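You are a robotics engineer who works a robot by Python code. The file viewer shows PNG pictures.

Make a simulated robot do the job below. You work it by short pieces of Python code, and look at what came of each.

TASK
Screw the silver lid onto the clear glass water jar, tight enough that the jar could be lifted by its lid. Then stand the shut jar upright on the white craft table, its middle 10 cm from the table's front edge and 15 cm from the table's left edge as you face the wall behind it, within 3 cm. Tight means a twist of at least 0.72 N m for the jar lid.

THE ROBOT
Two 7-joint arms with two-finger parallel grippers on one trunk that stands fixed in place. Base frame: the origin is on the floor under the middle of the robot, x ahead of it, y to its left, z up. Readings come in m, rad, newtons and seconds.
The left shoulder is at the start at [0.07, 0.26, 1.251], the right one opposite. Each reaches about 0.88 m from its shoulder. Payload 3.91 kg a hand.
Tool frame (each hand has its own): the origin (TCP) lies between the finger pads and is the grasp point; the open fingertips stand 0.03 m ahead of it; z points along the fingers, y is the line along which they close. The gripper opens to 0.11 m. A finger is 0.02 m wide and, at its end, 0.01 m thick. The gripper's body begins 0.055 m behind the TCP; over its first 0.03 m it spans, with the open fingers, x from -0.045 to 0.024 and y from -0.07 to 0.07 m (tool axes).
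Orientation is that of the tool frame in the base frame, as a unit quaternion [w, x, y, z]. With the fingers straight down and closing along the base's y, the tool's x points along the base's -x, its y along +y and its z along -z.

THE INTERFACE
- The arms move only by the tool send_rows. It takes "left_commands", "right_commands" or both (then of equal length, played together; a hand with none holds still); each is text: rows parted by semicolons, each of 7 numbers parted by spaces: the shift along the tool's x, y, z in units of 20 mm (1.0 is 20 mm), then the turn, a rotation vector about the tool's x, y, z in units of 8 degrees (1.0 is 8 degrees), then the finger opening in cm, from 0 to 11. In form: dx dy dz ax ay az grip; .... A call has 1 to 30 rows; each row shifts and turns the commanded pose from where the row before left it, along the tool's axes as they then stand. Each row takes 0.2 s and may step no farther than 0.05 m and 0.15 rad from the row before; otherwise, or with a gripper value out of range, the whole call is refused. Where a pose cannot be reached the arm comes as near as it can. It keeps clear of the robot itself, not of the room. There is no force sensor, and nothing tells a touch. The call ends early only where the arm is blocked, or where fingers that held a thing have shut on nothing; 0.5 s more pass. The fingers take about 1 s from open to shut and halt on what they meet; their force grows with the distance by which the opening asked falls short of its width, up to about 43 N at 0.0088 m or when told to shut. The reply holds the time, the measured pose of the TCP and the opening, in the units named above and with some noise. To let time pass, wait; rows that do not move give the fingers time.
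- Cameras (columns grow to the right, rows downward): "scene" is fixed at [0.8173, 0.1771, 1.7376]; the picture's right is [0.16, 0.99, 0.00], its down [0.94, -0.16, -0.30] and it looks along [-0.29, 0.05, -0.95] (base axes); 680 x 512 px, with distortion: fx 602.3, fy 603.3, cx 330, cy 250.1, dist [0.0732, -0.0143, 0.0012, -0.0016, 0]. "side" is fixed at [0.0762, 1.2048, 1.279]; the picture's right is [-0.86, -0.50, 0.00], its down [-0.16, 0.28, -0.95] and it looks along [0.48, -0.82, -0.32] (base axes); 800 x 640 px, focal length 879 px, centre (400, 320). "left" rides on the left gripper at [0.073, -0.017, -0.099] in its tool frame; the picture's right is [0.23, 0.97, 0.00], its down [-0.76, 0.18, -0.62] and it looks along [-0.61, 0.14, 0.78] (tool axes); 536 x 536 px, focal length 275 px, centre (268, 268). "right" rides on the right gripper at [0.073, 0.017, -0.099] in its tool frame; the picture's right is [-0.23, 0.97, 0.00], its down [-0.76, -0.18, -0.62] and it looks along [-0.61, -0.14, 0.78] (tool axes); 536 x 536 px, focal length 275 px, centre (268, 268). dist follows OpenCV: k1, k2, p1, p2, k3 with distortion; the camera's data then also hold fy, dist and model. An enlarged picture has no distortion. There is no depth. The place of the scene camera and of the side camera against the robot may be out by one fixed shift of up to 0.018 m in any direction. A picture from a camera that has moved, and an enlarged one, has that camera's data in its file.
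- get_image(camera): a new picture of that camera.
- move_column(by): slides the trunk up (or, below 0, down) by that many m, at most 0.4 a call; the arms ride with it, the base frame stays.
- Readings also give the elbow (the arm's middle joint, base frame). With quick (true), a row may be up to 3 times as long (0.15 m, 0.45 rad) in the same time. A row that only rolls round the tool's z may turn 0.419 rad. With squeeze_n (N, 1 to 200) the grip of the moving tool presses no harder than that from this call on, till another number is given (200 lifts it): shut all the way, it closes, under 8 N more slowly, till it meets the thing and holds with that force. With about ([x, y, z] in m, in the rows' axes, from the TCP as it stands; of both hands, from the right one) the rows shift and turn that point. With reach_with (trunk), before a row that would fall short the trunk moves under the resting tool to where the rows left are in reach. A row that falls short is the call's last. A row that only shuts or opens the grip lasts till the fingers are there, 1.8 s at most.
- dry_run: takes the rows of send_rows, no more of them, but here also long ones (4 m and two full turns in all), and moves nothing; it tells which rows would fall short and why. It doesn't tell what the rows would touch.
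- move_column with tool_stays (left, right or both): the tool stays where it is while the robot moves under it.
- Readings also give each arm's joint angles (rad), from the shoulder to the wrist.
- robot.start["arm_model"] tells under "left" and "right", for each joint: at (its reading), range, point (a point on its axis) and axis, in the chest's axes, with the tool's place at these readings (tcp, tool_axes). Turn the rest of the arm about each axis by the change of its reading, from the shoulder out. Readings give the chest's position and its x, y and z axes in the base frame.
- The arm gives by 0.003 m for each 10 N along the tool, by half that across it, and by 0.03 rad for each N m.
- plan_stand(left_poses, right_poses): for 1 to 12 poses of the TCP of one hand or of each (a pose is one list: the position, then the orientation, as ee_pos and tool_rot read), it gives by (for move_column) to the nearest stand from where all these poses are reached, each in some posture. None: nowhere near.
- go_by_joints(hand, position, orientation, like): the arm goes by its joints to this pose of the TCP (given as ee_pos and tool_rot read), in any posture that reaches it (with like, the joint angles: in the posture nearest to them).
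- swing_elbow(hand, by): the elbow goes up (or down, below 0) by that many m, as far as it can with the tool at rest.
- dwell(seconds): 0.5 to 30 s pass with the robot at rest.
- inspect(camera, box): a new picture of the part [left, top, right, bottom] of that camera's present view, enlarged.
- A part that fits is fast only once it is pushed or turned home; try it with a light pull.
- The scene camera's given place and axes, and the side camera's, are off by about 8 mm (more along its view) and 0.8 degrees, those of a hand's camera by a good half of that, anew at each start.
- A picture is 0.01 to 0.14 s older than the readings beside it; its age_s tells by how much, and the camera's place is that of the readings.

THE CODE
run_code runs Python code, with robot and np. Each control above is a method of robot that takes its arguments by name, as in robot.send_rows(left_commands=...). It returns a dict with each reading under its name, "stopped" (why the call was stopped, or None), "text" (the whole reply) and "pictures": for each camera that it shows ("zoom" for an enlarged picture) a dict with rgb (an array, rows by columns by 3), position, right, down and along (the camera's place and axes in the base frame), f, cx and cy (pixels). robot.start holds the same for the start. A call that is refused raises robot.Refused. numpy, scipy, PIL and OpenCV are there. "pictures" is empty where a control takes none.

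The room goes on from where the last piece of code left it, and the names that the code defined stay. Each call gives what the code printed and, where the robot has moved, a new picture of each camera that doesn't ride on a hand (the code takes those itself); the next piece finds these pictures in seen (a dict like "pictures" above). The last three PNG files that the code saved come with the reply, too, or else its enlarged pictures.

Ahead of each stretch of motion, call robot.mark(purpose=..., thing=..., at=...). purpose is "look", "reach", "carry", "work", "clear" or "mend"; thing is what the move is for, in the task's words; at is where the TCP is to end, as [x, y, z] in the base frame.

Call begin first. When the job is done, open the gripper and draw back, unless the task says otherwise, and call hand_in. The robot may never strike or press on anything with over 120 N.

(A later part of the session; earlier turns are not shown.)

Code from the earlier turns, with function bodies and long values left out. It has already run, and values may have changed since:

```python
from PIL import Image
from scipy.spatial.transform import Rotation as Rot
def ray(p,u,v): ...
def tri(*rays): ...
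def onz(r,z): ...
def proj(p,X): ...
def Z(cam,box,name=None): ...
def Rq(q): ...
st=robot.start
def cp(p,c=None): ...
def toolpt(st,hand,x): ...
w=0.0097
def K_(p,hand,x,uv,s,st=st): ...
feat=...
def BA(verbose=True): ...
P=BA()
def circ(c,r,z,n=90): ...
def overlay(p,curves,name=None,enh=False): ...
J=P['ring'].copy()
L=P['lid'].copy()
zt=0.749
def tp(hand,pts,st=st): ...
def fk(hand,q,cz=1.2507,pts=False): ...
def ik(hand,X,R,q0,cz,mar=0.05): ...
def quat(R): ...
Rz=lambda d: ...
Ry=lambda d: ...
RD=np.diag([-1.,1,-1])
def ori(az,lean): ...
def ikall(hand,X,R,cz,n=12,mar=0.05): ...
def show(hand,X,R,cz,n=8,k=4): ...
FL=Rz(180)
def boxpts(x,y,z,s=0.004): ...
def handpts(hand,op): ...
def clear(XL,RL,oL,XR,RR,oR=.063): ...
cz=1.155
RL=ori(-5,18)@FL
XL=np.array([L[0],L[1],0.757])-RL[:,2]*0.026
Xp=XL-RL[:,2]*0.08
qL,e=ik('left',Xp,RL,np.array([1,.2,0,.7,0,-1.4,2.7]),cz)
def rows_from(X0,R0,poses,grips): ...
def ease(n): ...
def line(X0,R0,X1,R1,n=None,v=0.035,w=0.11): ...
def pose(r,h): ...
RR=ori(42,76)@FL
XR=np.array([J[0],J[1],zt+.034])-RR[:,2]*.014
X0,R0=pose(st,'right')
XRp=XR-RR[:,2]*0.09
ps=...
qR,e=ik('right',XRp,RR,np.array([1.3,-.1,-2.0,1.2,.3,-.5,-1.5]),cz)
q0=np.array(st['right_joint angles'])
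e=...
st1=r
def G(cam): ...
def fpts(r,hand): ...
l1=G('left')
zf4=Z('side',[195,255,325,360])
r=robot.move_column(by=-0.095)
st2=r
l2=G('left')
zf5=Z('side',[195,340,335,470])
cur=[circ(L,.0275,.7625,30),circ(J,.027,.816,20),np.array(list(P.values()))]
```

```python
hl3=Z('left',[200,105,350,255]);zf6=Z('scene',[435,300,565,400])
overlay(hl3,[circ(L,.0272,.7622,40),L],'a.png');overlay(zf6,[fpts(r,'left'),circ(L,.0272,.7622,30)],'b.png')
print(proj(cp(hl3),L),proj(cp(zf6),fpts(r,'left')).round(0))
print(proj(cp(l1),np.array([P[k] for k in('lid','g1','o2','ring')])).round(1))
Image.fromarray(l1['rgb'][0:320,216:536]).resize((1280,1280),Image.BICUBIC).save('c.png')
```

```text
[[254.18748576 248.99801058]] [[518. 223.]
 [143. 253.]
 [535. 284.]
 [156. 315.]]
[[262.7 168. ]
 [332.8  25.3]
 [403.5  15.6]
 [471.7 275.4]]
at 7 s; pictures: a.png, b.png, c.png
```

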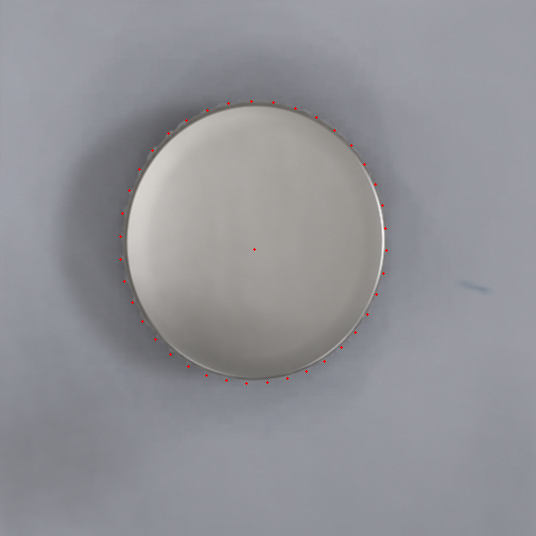

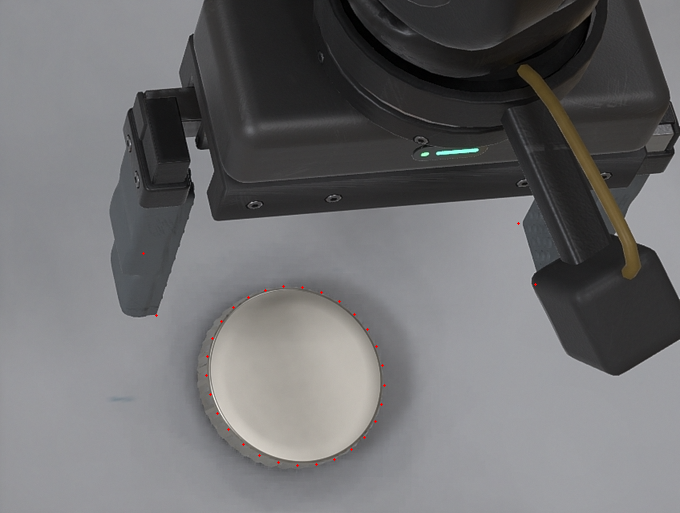

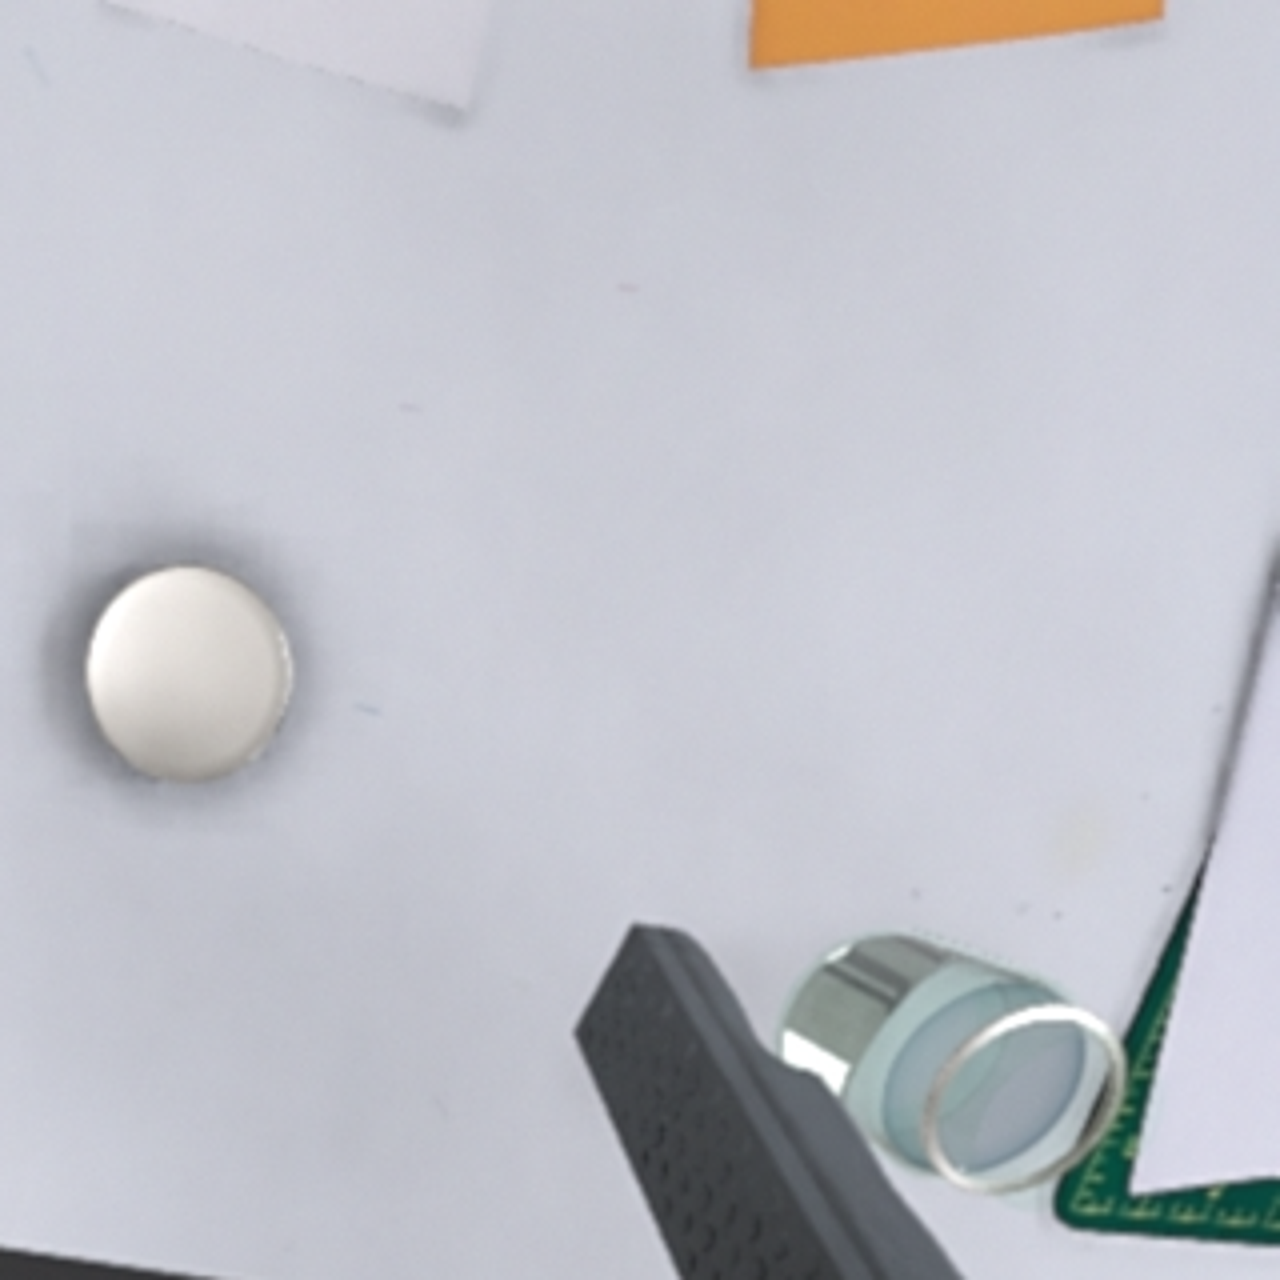

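```python
K_(zf4,'left',[-w,.055,.03],(593,383),5,st1);K_(zf4,'left',[w,.055,.03],(525,340),5,st1);K_(zf4,'left',[-w,-.055,.03],(194,541),5,st1)
K_(zf5,'left',[-w,.055,.03],(546,231),3,st2);K_(zf5,'left',[w,.055,.03],(492,195),3,st2);K_(zf5,'left',[-w,-.055,.03],(237,383),3,st2)
K_(zf6,'left',[w,.055,.03],(156,316),3,st2);K_(zf6,'left',[-w,-.055,.03],(522,223),3,st2)
feat['lid'].append((hl3,(257,248.5),2.5));feat['lid'].append((l1,(216+189/4,675/4),.7))
feat['o2'].append((l1,(216+750/4,69/4),.7));feat['wp1'].append((l1,(216+1131/4,1194/4),.7));feat['dot'].append((l1,(216+1167/4,889/4),.7))
P=BA(False)
for k,v in P.items(): print(k,v.round(4))
J=P['ring'].copy();L=P['lid'].copy();zt=L[2]-0.0143;print(zt)
RL=ori(-5,18)@FL;XL=np.array([L[0],L[1],zt+0.0086])-RL[:,2]*0.026
X0,R0=pose(r,'left')
rows=rows_from(X0,R0,line(X0,R0,XL,RL,7),[10,9,8,7.5,7.5,7.5,7.5])
print(XL,robot.dry_run(left_commands=rows)['text'])
```

```text
corner [0.5753 0.5983 0.7486]
mark [0.6679 0.558  0.7491]
wp1 [0.6429 0.0755 0.7528]
wp2 [ 0.7094 -0.2212  0.7531]
matc [0.6352 0.0927 0.7517]
op1 [ 0.726  -0.0836  0.7528]
op2 [ 0.7434 -0.1869  0.7531]
o2 [0.9188 0.3052 0.7508]
g1 [0.9013 0.3701 0.7511]
g2 [0.9105 0.4742 0.7501]
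b1 [0.9131 0.4951 0.7502]
b2 [0.9058 0.5641 0.7501]
lid [0.77   0.4202 0.7633]
ring [0.6932 0.1917 0.8162]
dot [0.7456 0.1079 0.7489]
0.7489555220565515
[0.76196362 0.4208983  0.78228299] every row is in reach
at 7 s; pictures: scene, side
```

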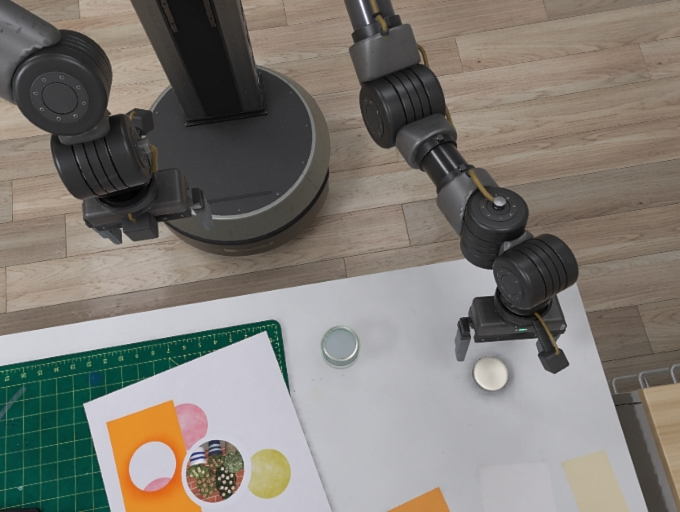

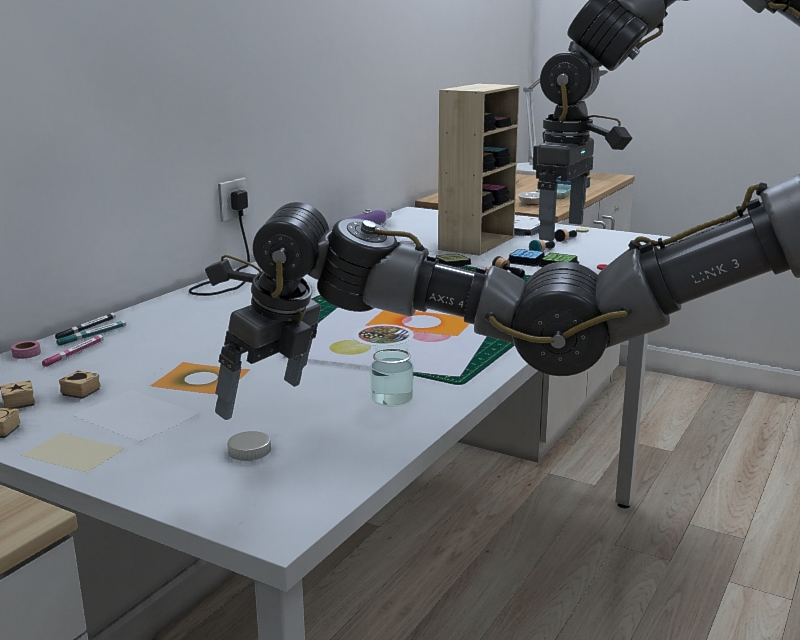

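```python
def at(X): return [round(float(v),4) for v in X]
def err(r,h,X,R):
    x,Rm=pose(r,h);return 'pos err mm',((x-X)*1e3).round(1),'rot err rad',Rot.from_matrix(Rm@R.T).as_rotvec().round(4)
robot.mark(purpose='reach',thing='silver lid',at=at(XL))
r=robot.send_rows(left_commands=rows);print(r['text']);print(err(r,'left',XL,RL))
CMD={'left':(XL.copy(),RL.copy()),'right':pose(r,'right')}
z=Z('side',[190,385,310,480],'a.png')
p=G('left');overlay(p,[circ(L,.0272,.7622,30),fpts(r,'left')],'b.png')
```

```text
t: 8.9
left_ee_pos: [0.7623, 0.4202, 0.7827]
left_tool_rot: [0.008, 0.987, -0.042, 0.157]
left_opening: 0.0743
left_joint angles: [1.061, 0.175, 0.281, 0.489, 0.124, -1.257, 2.62]
left_elbow: [0.4093, 0.3345, 1.0025]
right_ee_pos: [0.5267, -0.0224, 1.0032]
right_tool_rot: [0.0, 0.0, 1.0, 0.0]
right_opening: 0.1101
right_joint angles: [2.234, -0.084, -2.292, 1.599, -0.77, 0.641, -3.011]
right_elbow: [0.3782, -0.2057, 1.3721]
left joints allow a turn about the tool's z of: [6.283, -0.698]
trunk travel left (down, up): [-0.666, 0.274]
chest position: [0.0007, -0.0007, 1.156]
chest axes: [[1.0, 0.0, -0.0002], [0.0, 1.0, -0.0001], [0.0002, 0.0001, 1.0]]
('pos err mm', array([ 0.3, -0.7,  0.4]), 'rot err rad', array([-0.0027, -0.0012,  0.0018]))
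at 9 s; pictures: scene, side, a.png, b.png
```

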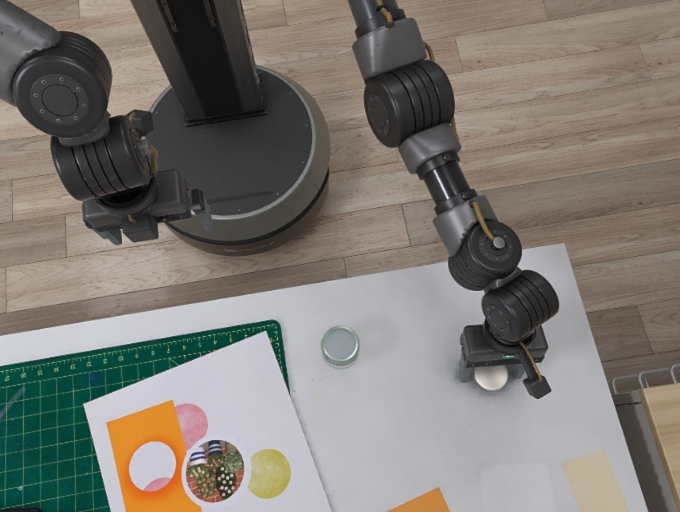

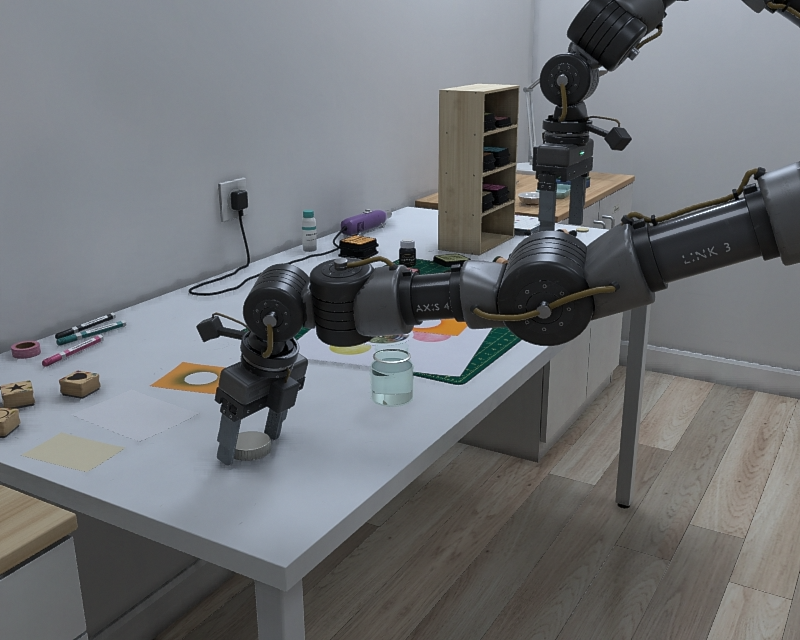

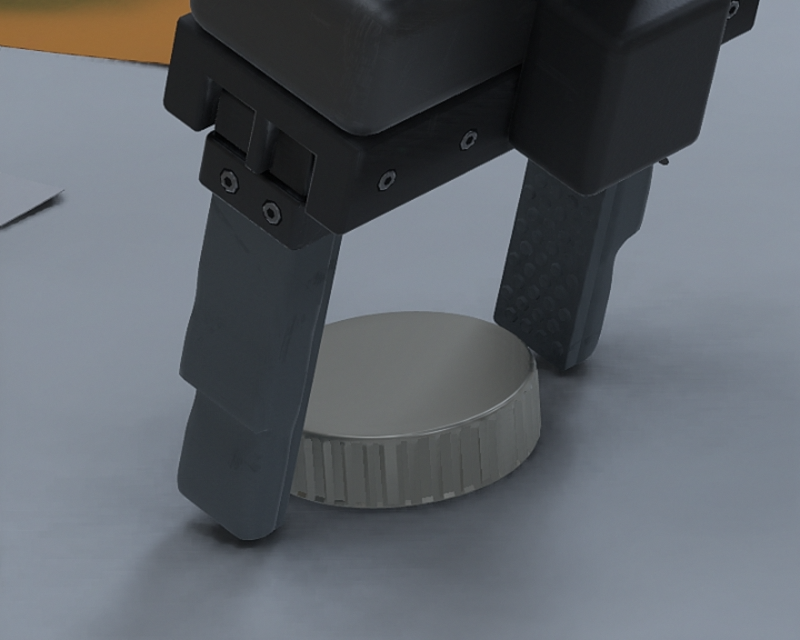

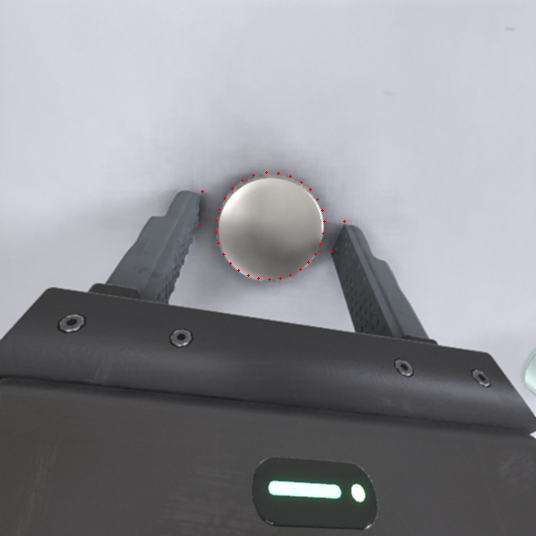

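```python
r=robot.send_rows(left_commands='0 0 0 0 0 0 0',squeeze_n=30);print(r['text']);print(err(r,'left',XL,RL))
stG=r
z=Z('side',[190,385,310,480]);overlay(z,[circ(L,.0272,.7622,30),circ(L,.0275,zt,30)],'a.png')
pG=Z('left',[180,140,360,320]);overlay(pG,[circ(L,.0272,.7622,30),fpts(r,'left')],'b.png')
```

```text
t: 10.3
left_ee_pos: [0.7624, 0.4211, 0.7819]
left_tool_rot: [0.009, 0.986, -0.046, 0.157]
left_opening: 0.0532
left_joint angles: [1.065, 0.176, 0.281, 0.482, 0.122, -1.253, 2.616]
left_elbow: [0.4072, 0.3346, 1.0014]
right_ee_pos: [0.5268, -0.0223, 1.0032]
right_tool_rot: [0.0, 0.0, 1.0, 0.0]
right_opening: 0.1101
right_joint angles: [2.234, -0.084, -2.292, 1.599, -0.77, 0.641, -3.011]
right_elbow: [0.3782, -0.2057, 1.3721]
left joints allow a turn about the tool's z of: [6.283, -0.698]
trunk travel left (down, up): [-0.666, 0.274]
chest position: [0.0008, -0.0006, 1.156]
chest axes: [[1.0, 0.0, -0.0002], [0.0, 1.0, -0.0001], [0.0002, 0.0001, 1.0]]
('pos err mm', array([ 0.4,  0.2, -0.4]), 'rot err rad', array([-0.0035, -0.0015, -0.0065]))
at 10 s; pictures: scene, side, a.png, b.png
```

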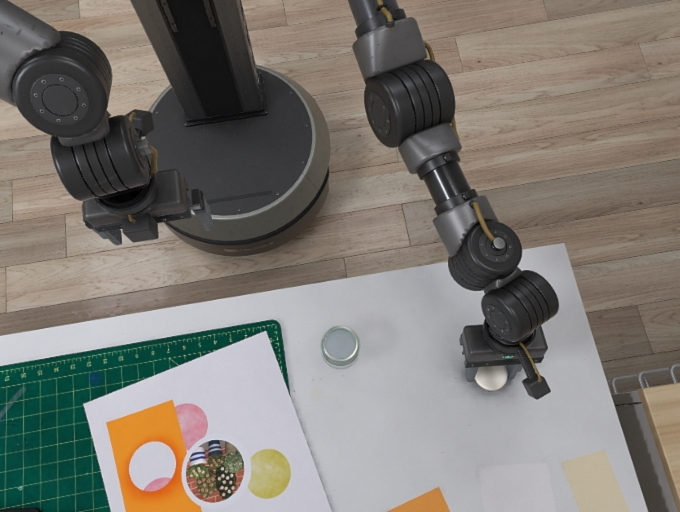

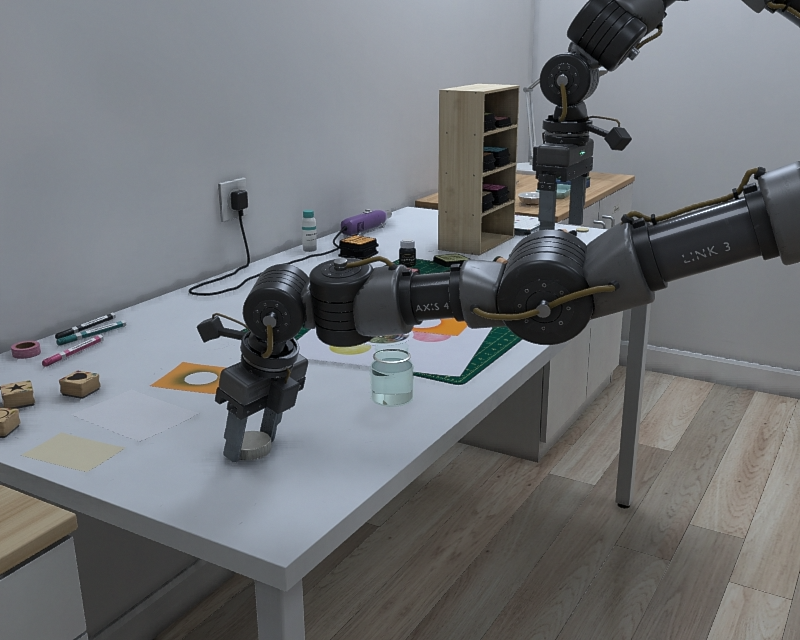

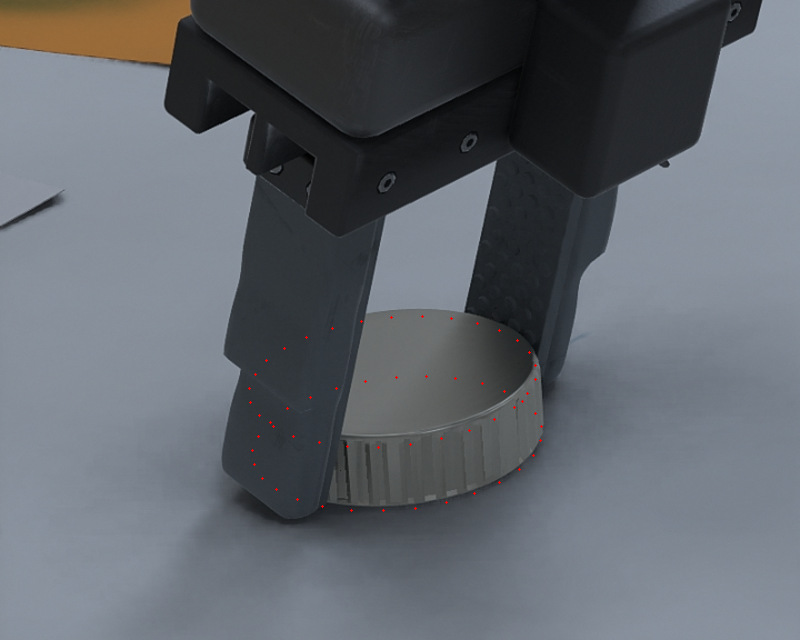

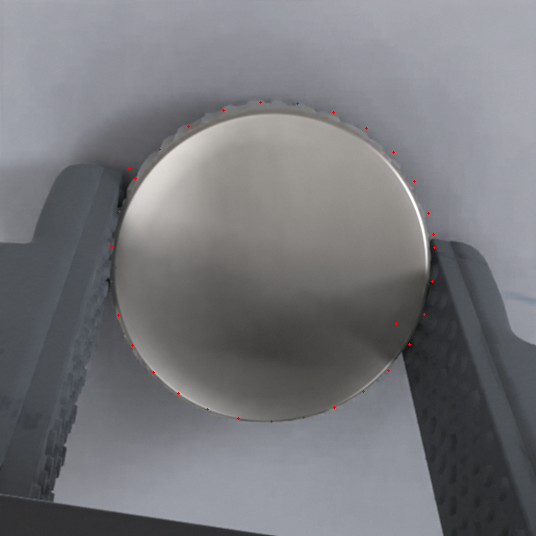

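```python
Xg,Rg=pose(stG,'left')
lid_t=Rg.T@(np.array([L[0]-.0005,L[1],zt])-Xg);lid_t[1]=0
up_t=Rg.T@np.array([0,0,1.]);print(lid_t,up_t,np.degrees(np.arcsin(up_t[0])))
def bez(Ps,s):
    Ps=[np.array(p,float) for p in Ps]
    while len(Ps)>1: Ps=[a+(b-a)*s for a,b in zip(Ps,Ps[1:])]
    return Ps[0]
def slerp(R0,R1,s): return Rot.from_rotvec(Rot.from_matrix(R1@R0.T).as_rotvec()*min(1,max(0,s))).as_matrix()@R0
def lidpose(c,zb,az,lean=18.05):
    R=ori(az,lean)@FL;return np.array([c[0],c[1],zb])-R@lid_t,R
n=24
XH,RH=lidpose(J,0.852,-25)
X0,R0=CMD['left']
pl=[(bez([X0,X0+[-.005,0,.14],XH+[0,0.03,.05],XH],s),slerp(R0,RH,(s-.1)/.8)) for s in ease(n)]
RR=ori(42,76)@FL;XR=np.array([J[0],J[1],zt+.034])-RR[:,2]*.014
XRp=XR-RR[:,2]*0.06
X0r,R0r=CMD['right']
sr=np.cumsum([.5]+[1]*19+[.7,.35,0,0]);sr/=sr[-1]
pr=[(bez([X0r,X0r+[0.01,0.03,-.08],XRp-RR[:,2]*0.07,XRp],s),slerp(R0r,RR,t)) for s,t in zip(ease(n),sr)]
hp=handpts('right',.11)
for (a,A),(b,B) in zip(pl,pr):
    W=hp@B.T+b;m=W[:,2]<0.84
    dj=np.linalg.norm(W[m,:2]-J[:2],axis=1).min()-.032 if m.any() else 9
    print((a+A@lid_t).round(3),b.round(3),clear(a,A,.054,b,B,.11)[0],round(W[:,2].min()-zt,3),round(dj,3))
rl=rows_from(X0,R0,pl,0);rr=rows_from(X0r,R0r,pr,11)
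print(robot.dry_run(left_commands=rl,right_commands=rr)['text'])
```

```text
[-0.00346868  0.          0.03352691] [ 0.31072968  0.00330717 -0.95049257] 18.10320983000794
[0.769 0.42  0.759] [ 0.527 -0.02   0.998] 0.349 0.216 9
[0.768 0.419 0.77 ] [ 0.529 -0.017  0.991] 0.3451 0.204 9
[0.766 0.416 0.782] [ 0.53  -0.014  0.983] 0.3407 0.192 9
[0.765 0.412 0.794] [ 0.532 -0.009  0.973] 0.3344 0.179 9
[0.762 0.406 0.807] [ 0.535 -0.004  0.963] 0.3244 0.165 9
[0.759 0.399 0.819] [0.538 0.002 0.952] 0.3093 0.151 9
[0.755 0.389 0.831] [0.541 0.01  0.941] 0.2915 0.138 9
[0.751 0.377 0.842] [0.546 0.017 0.928] 0.2731 0.124 9
[0.746 0.364 0.852] [0.551 0.026 0.916] 0.2532 0.111 9
[0.741 0.349 0.86 ] [0.556 0.035 0.903] 0.2319 0.098 9
[0.735 0.334 0.867] [0.562 0.045 0.891] 0.2116 0.086 0.193
[0.729 0.317 0.872] [0.568 0.055 0.878] 0.1934 0.075 0.177
[0.724 0.301 0.876] [0.575 0.065 0.867] 0.177 0.066 0.161
[0.718 0.284 0.878] [0.582 0.075 0.856] 0.157 0.057 0.145
[0.713 0.268 0.879] [0.589 0.085 0.845] 0.1388 0.05 0.13
[0.708 0.253 0.878] [0.596 0.094 0.836] 0.1215 0.045 0.065
[0.704 0.24  0.877] [0.602 0.103 0.828] 0.1071 0.041 0.055
[0.701 0.228 0.874] [0.609 0.111 0.821] 0.0959 0.039 0.051
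[0.698 0.218 0.871] [0.616 0.119 0.815] 0.088 0.038 0.049
[0.696 0.209 0.867] [0.622 0.125 0.811] 0.0831 0.034 0.048
[0.695 0.203 0.863] [0.627 0.131 0.807] 0.0786 0.029 0.046
[0.694 0.198 0.859] [0.632 0.136 0.804] 0.0738 0.026 0.043
[0.693 0.194 0.855] [0.636 0.14  0.802] 0.0685 0.024 0.039
[0.693 0.192 0.852] [0.64  0.144 0.801] 0.0645 0.023 0.036
every row is in reach
at 10 s; pictures: scene, side
```

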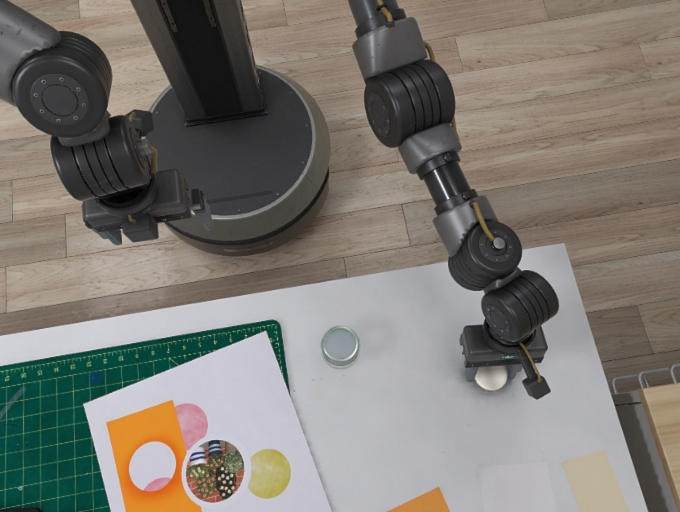

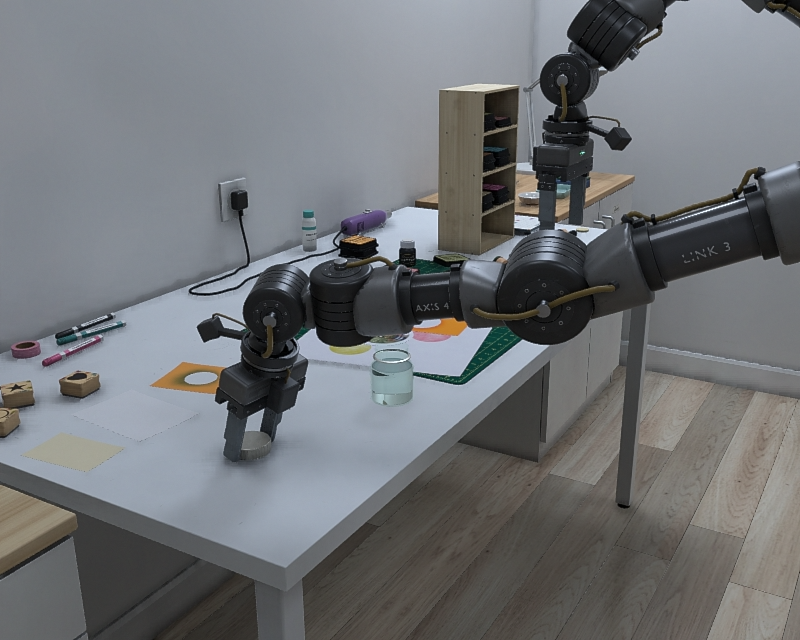

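```python
robot.mark(purpose='carry',thing='silver lid',at=at(XH))
r=robot.send_rows(left_commands=rl,right_commands=rr);print(r['text'])
CMD['left']=(XH,RH);CMD['right']=(XRp,RR)
print(err(r,'left',XH,RH),err(r,'right',XRp,RR))
def lidcurves(r,n=30):
    X,R=pose(r,'left');u=R@up_t;c=X+R@lid_t
    a=np.linspace(0,2*np.pi,n);e1=R[:,1];e2=np.cross(u,e1)
    C=np.outer(np.cos(a),e1)+np.outer(np.sin(a),e2)
    return [c+.0275*C,c+u*.0133+.027*C]
def jarcurves(J,n=30): return [circ(J,.0314,zt+.002,n),circ(J,.027,J[2],n),circ(J,.024,.829,n)]
zs=Z('side',[330,310,460,420]);overlay(zs,lidcurves(r)+jarcurves(J)+[fpts(r,'right')],'a.png')
pr1=G('right');pr2=Z('right',[130,0,400,270]);pl2=Z('left',[180,140,360,320])
Image.fromarray(np.hstack([overlay(pr1,lidcurves(r)+jarcurves(J)),overlay(pr2,lidcurves(r)+jarcurves(J))])).save('b.png')
Image.fromarray(np.hstack([pG['rgb'],pl2['rgb']])).save('c.png')
```

```text
t: 15.6
left_ee_pos: [0.6861, 0.1952, 0.8848]
left_tool_rot: [0.036, 0.964, -0.214, 0.153]
left_opening: 0.0532
left_joint angles: [0.803, -0.089, -0.058, 1.372, 0.271, -1.89, 2.56]
left_elbow: [0.3662, 0.2232, 0.9163]
right_ee_pos: [0.6405, 0.1441, 0.8005]
right_tool_rot: [-0.222, 0.734, 0.285, 0.575]
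right_opening: 0.1101
right_joint angles: [0.981, 0.049, -1.705, 1.199, 0.323, -0.426, -2.002]
right_elbow: [0.3835, -0.2471, 0.9438]
left joints allow a turn about the tool's z of: [2.618, -1.047]
right joints allow a turn about the tool's z of: [2.618, -1.745]
trunk travel left (down, up): [-0.666, 0.274]
chest position: [0.0008, -0.0007, 1.1563]
chest axes: [[1.0, 0.0, -0.0002], [0.0, 1.0, -0.0001], [0.0002, 0.0001, 1.0]]
('pos err mm', array([-0.6,  0.5, -0.2]), 'rot err rad', array([-0.0038,  0.0011, -0.0012])) ('pos err mm', array([ 0.7,  0.4, -0.4]), 'rot err rad', array([-0.0001, -0.0026,  0.0062]))
at 16 s; pictures: scene, side, a.png, b.png, c.png
```

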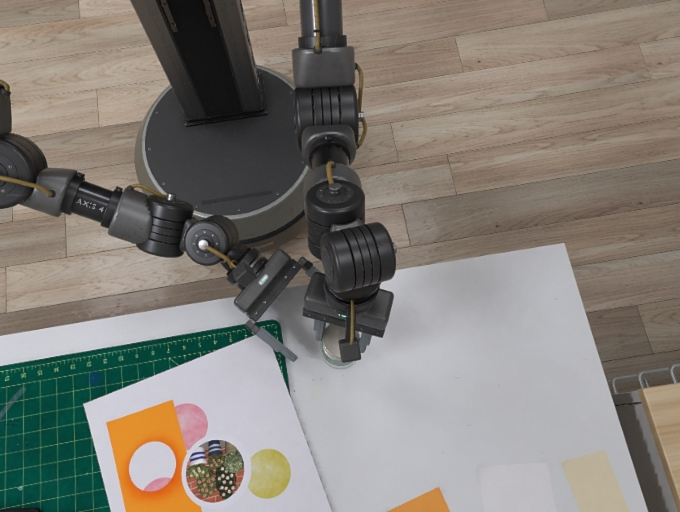

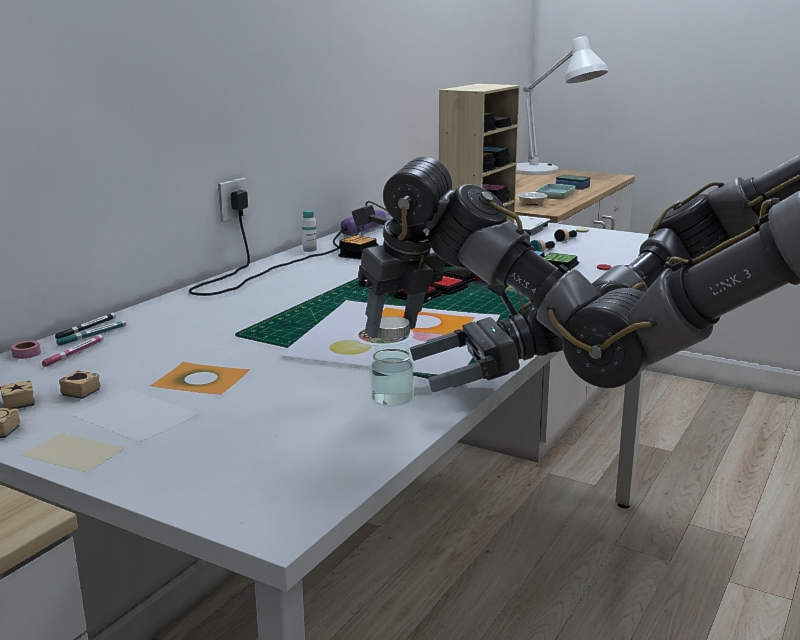

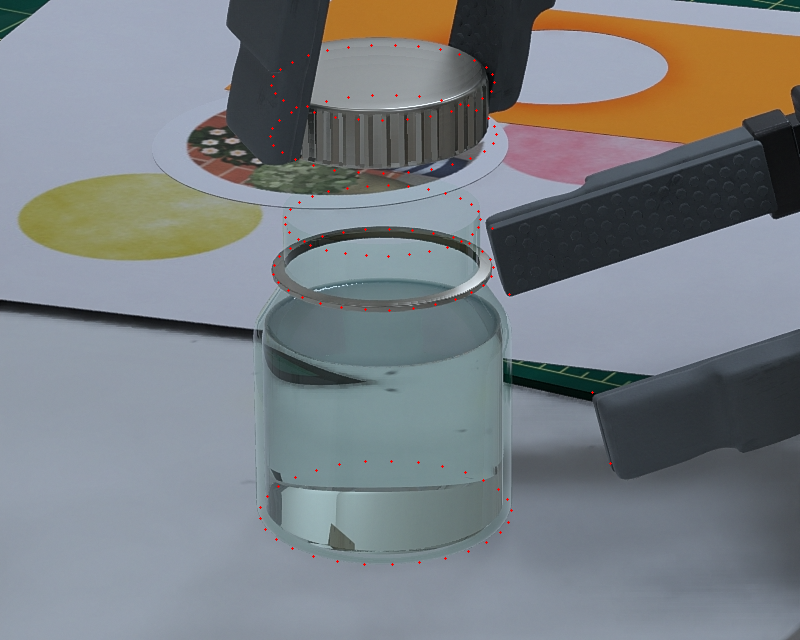

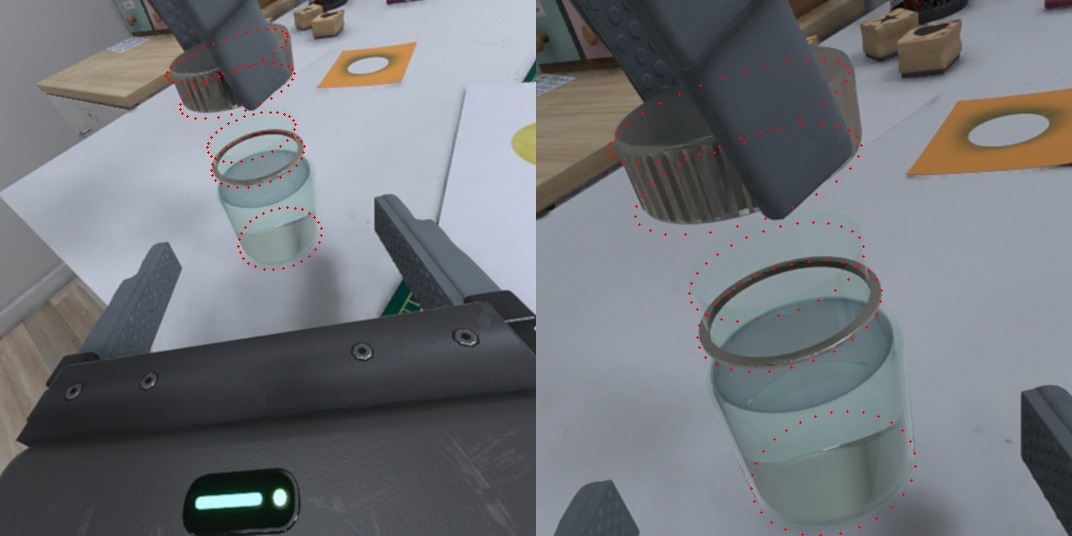

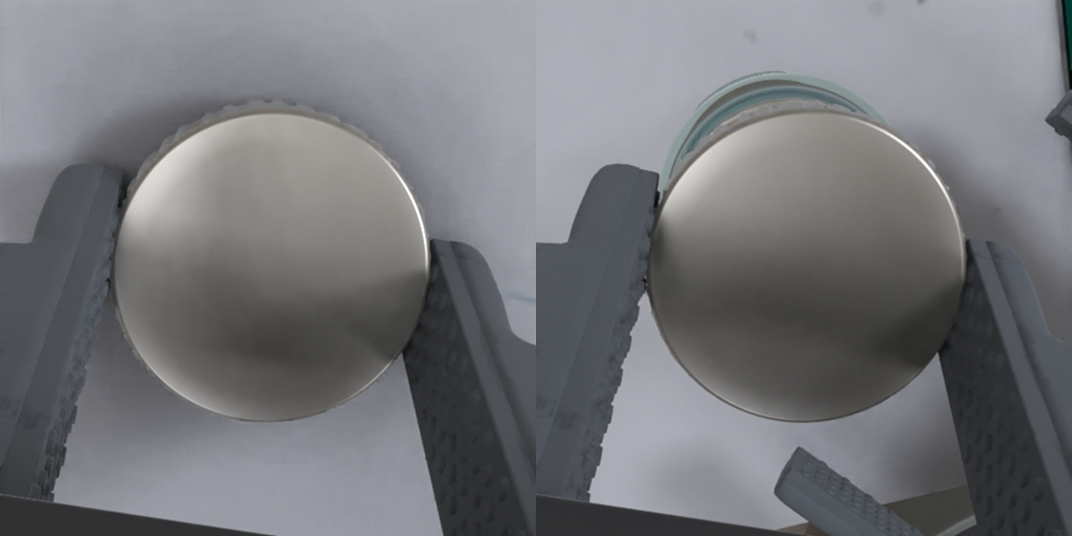

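```python
zt=0.7495
lid_t=lid_t+up_t*0.0008
XR=np.array([J[0],J[1],zt+.034])-RR[:,2]*.014+RR[:,1]*0.0005
pr=line(XRp,RR,XR,RR,5)
X0,R0=CMD['left']
pl=[(X0,R0)]*5+[lidpose(J,z,-25) for z in(.835,.818)]+[lidpose(J,.817,a) for a in np.arange(-40,-131,-15)]
pl+=[(np.array([J[0],J[1],.85]),ori(-130,0)@FL)]+[(np.array([J[0],J[1],.849]),ori(a,0)@FL) for a in(-70,-20,-100,-180,-260,-345)]
pr+=[(XR,RR)]*(len(pl)-5)
print(len(pl),robot.dry_run(left_commands=rows_from(X0,R0,pl,0),right_commands=rows_from(XRp,RR,pr,[11,10,9,9,9]+[6.3]*(len(pl)-5)))['text'])
```

```text
21 every row is in reach
at 16 s; pictures: scene, side
```

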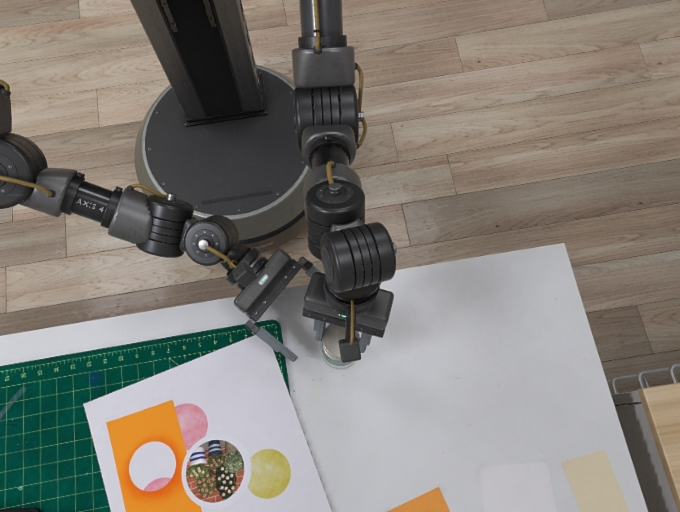

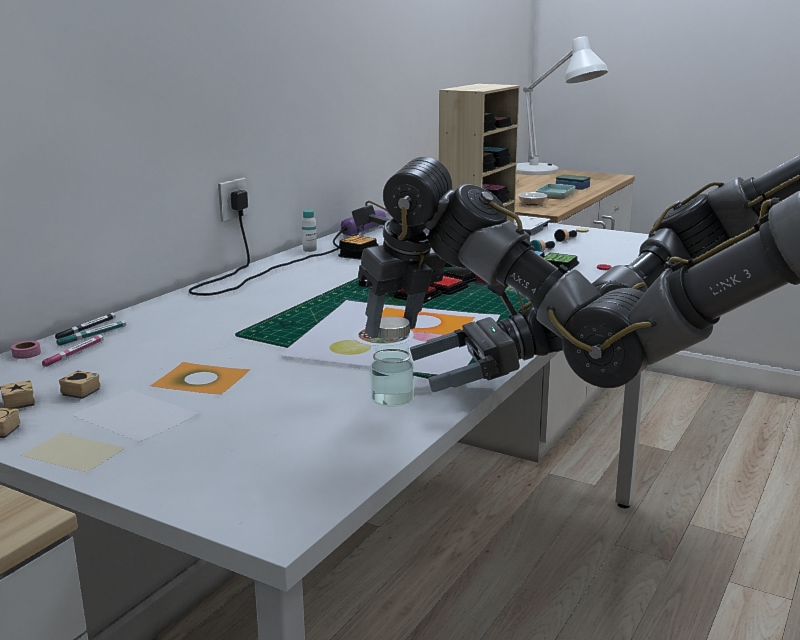

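```python
robot.mark(purpose='reach',thing='clear glass water jar',at=at(XR))
pr=line(XRp,RR,XR,RR,5)+[(XR,RR)]*2
r=robot.send_rows(right_commands=rows_from(XRp,RR,pr,[10.5,10,9.2,8.4,7.6,6.5,0]),squeeze_n=200);print(r['text'])
CMD['right']=(XR,RR);stJ=r
print(err(r,'left',XH,RH),err(r,'right',XR,RR))
zs=Z('side',[330,310,460,420]);overlay(zs,lidcurves(r)+jarcurves(J)+[fpts(r,'right')],'a.png')
pr1=G('right');pr2=Z('right',[100,0,400,300])
Image.fromarray(np.hstack([pr1['rgb'],overlay(pr2,lidcurves(r)+jarcurves(J))])).save('b.png')
```

```text
t: 18.2
left_ee_pos: [0.686, 0.1951, 0.8849]
left_tool_rot: [0.036, 0.964, -0.214, 0.153]
left_opening: 0.0532
left_joint angles: [0.803, -0.089, -0.058, 1.372, 0.271, -1.89, 2.56]
left_elbow: [0.3605, 0.2228, 0.9141]
right_ee_pos: [0.683, 0.1816, 0.7858]
right_tool_rot: [-0.219, 0.735, 0.282, 0.576]
right_opening: 0.0617
right_joint angles: [0.979, -0.152, -1.676, 0.787, 0.269, -0.23, -1.936]
right_elbow: [0.3757, -0.1726, 0.9469]
right joints allow a turn about the tool's z of: [1.92, -1.92]
trunk travel left (down, up): [-0.666, 0.274]
chest position: [0.0007, -0.0007, 1.1564]
chest axes: [[1.0, 0.0, -0.0002], [0.0, 1.0, 0.0], [0.0002, 0.0, 1.0]]
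('pos err mm', array([-0.7,  0.4, -0.1]), 'rot err rad', array([-0.0038,  0.0011, -0.0012])) ('pos err mm', array([-0.4, -0.6, -1.1]), 'rot err rad', array([-0.001 , -0.0033, -0.0026]))
at 18 s; pictures: scene, side, a.png, b.png
```

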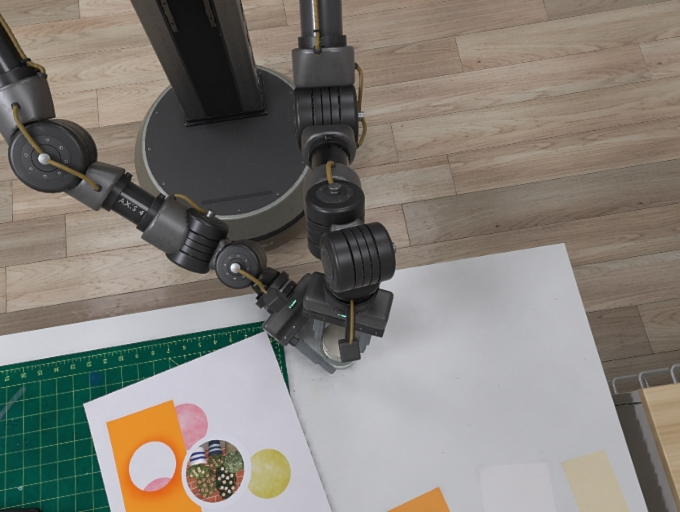

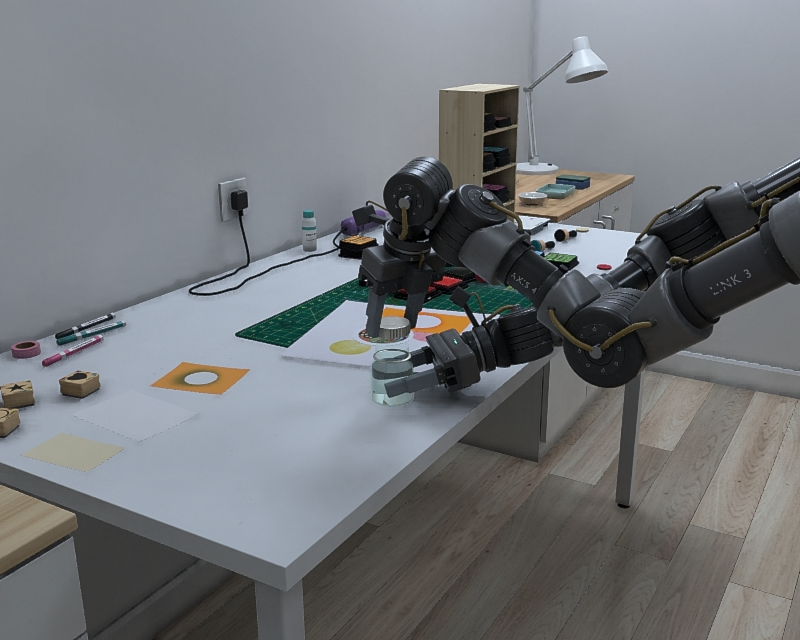

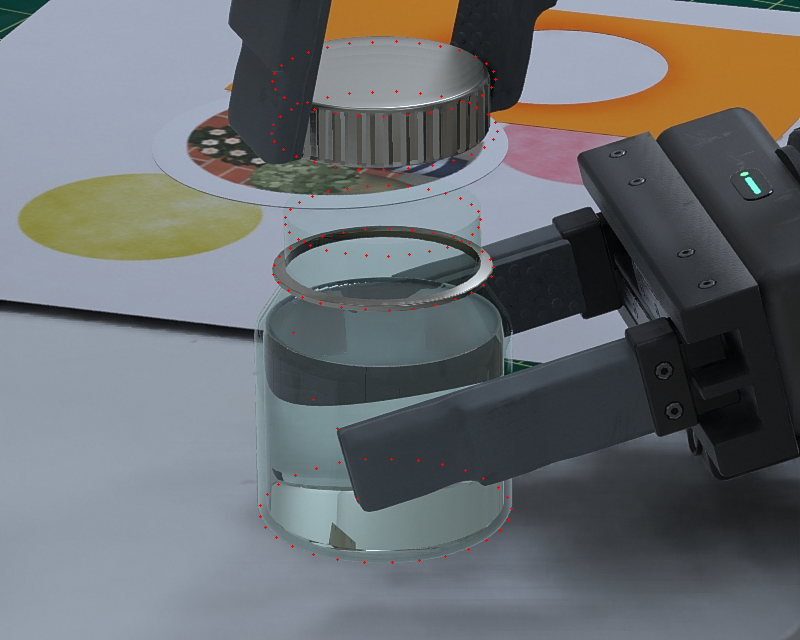

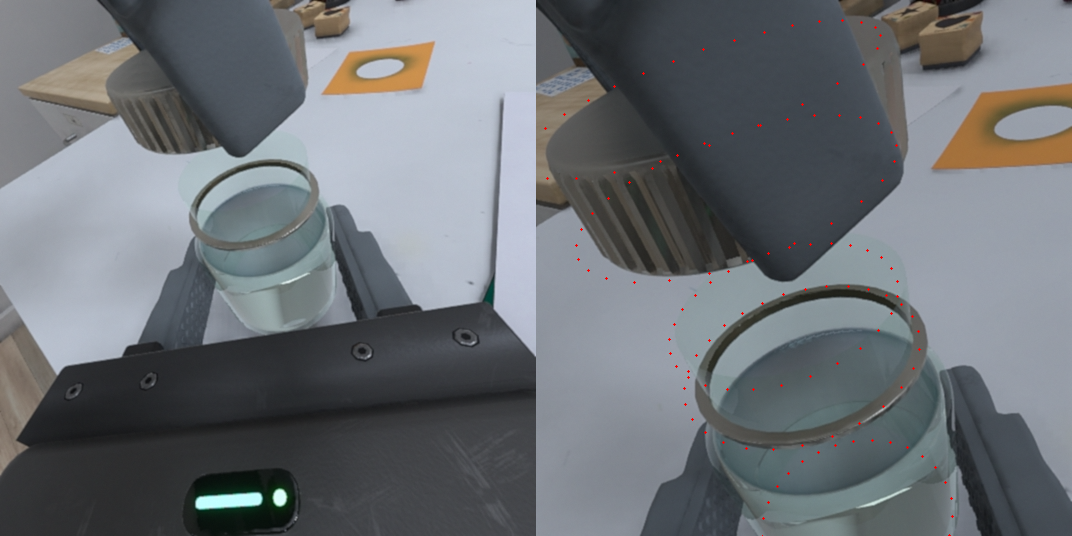

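```python
Jc=J+RR[:,1]*0.0009
X0,R0=CMD['left']
X1,R1=lidpose(Jc,0.8195,-25)
pl=[lidpose(Jc,z,-25) for z in(.847,.840,.833,.828,.824,.8215,.8195)]
robot.mark(purpose='carry',thing='silver lid',at=at(X1))
r=robot.send_rows(left_commands=rows_from(X0,R0,pl,0));print(r['text'])
CMD['left']=(X1,R1)
def status(r):
    print('L',err(r,'left',*CMD['left']));print('R',err(r,'right',*CMD['right']))
    X,R=pose(r,'left');print('lid bottom',(X+R@lid_t).round(4),'up',(R@up_t).round(4))
status(r)
zs=Z('side',[330,310,460,420],'a.png')
pr2=Z('right',[100,30,400,330]);pl2=Z('left',[180,140,360,320])
Image.fromarray(np.hstack([pl2['rgb'],pr2['rgb']])).save('b.png')
```

```text
t: 19.8
left_ee_pos: [0.6869, 0.1939, 0.8561]
left_tool_rot: [0.036, 0.964, -0.215, 0.154]
left_opening: 0.0532
left_joint angles: [0.766, -0.098, -0.047, 1.34, 0.278, -1.82, 2.541]
left_elbow: [0.3517, 0.2192, 0.9061]
right_ee_pos: [0.6834, 0.1814, 0.7857]
right_tool_rot: [-0.219, 0.734, 0.282, 0.578]
right_opening: 0.0616
right_joint angles: [0.977, -0.155, -1.676, 0.777, 0.274, -0.223, -1.936]
right_elbow: [0.3704, -0.1696, 0.9477]
left joints allow a turn about the tool's z of: [2.967, -1.222]
trunk travel left (down, up): [-0.666, 0.274]
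chest position: [-0.0012, -0.0003, 1.1562]
chest axes: [[1.0, 0.0, 0.0004], [0.0, 1.0, 0.0001], [-0.0004, -0.0001, 1.0]]
L ('pos err mm', array([-0.4, -0.1,  4.4]), 'rot err rad', array([-0.0039, -0.0009, -0.003 ]))
R ('pos err mm', array([ 0. , -0.8, -1.2]), 'rot err rad', array([ 0.0006, -0.0074, -0.0029]))
lid bottom [0.6933 0.1908 0.824 ] up [-0.0015  0.0006  1.    ]
at 20 s; pictures: scene, side, a.png, b.png
```

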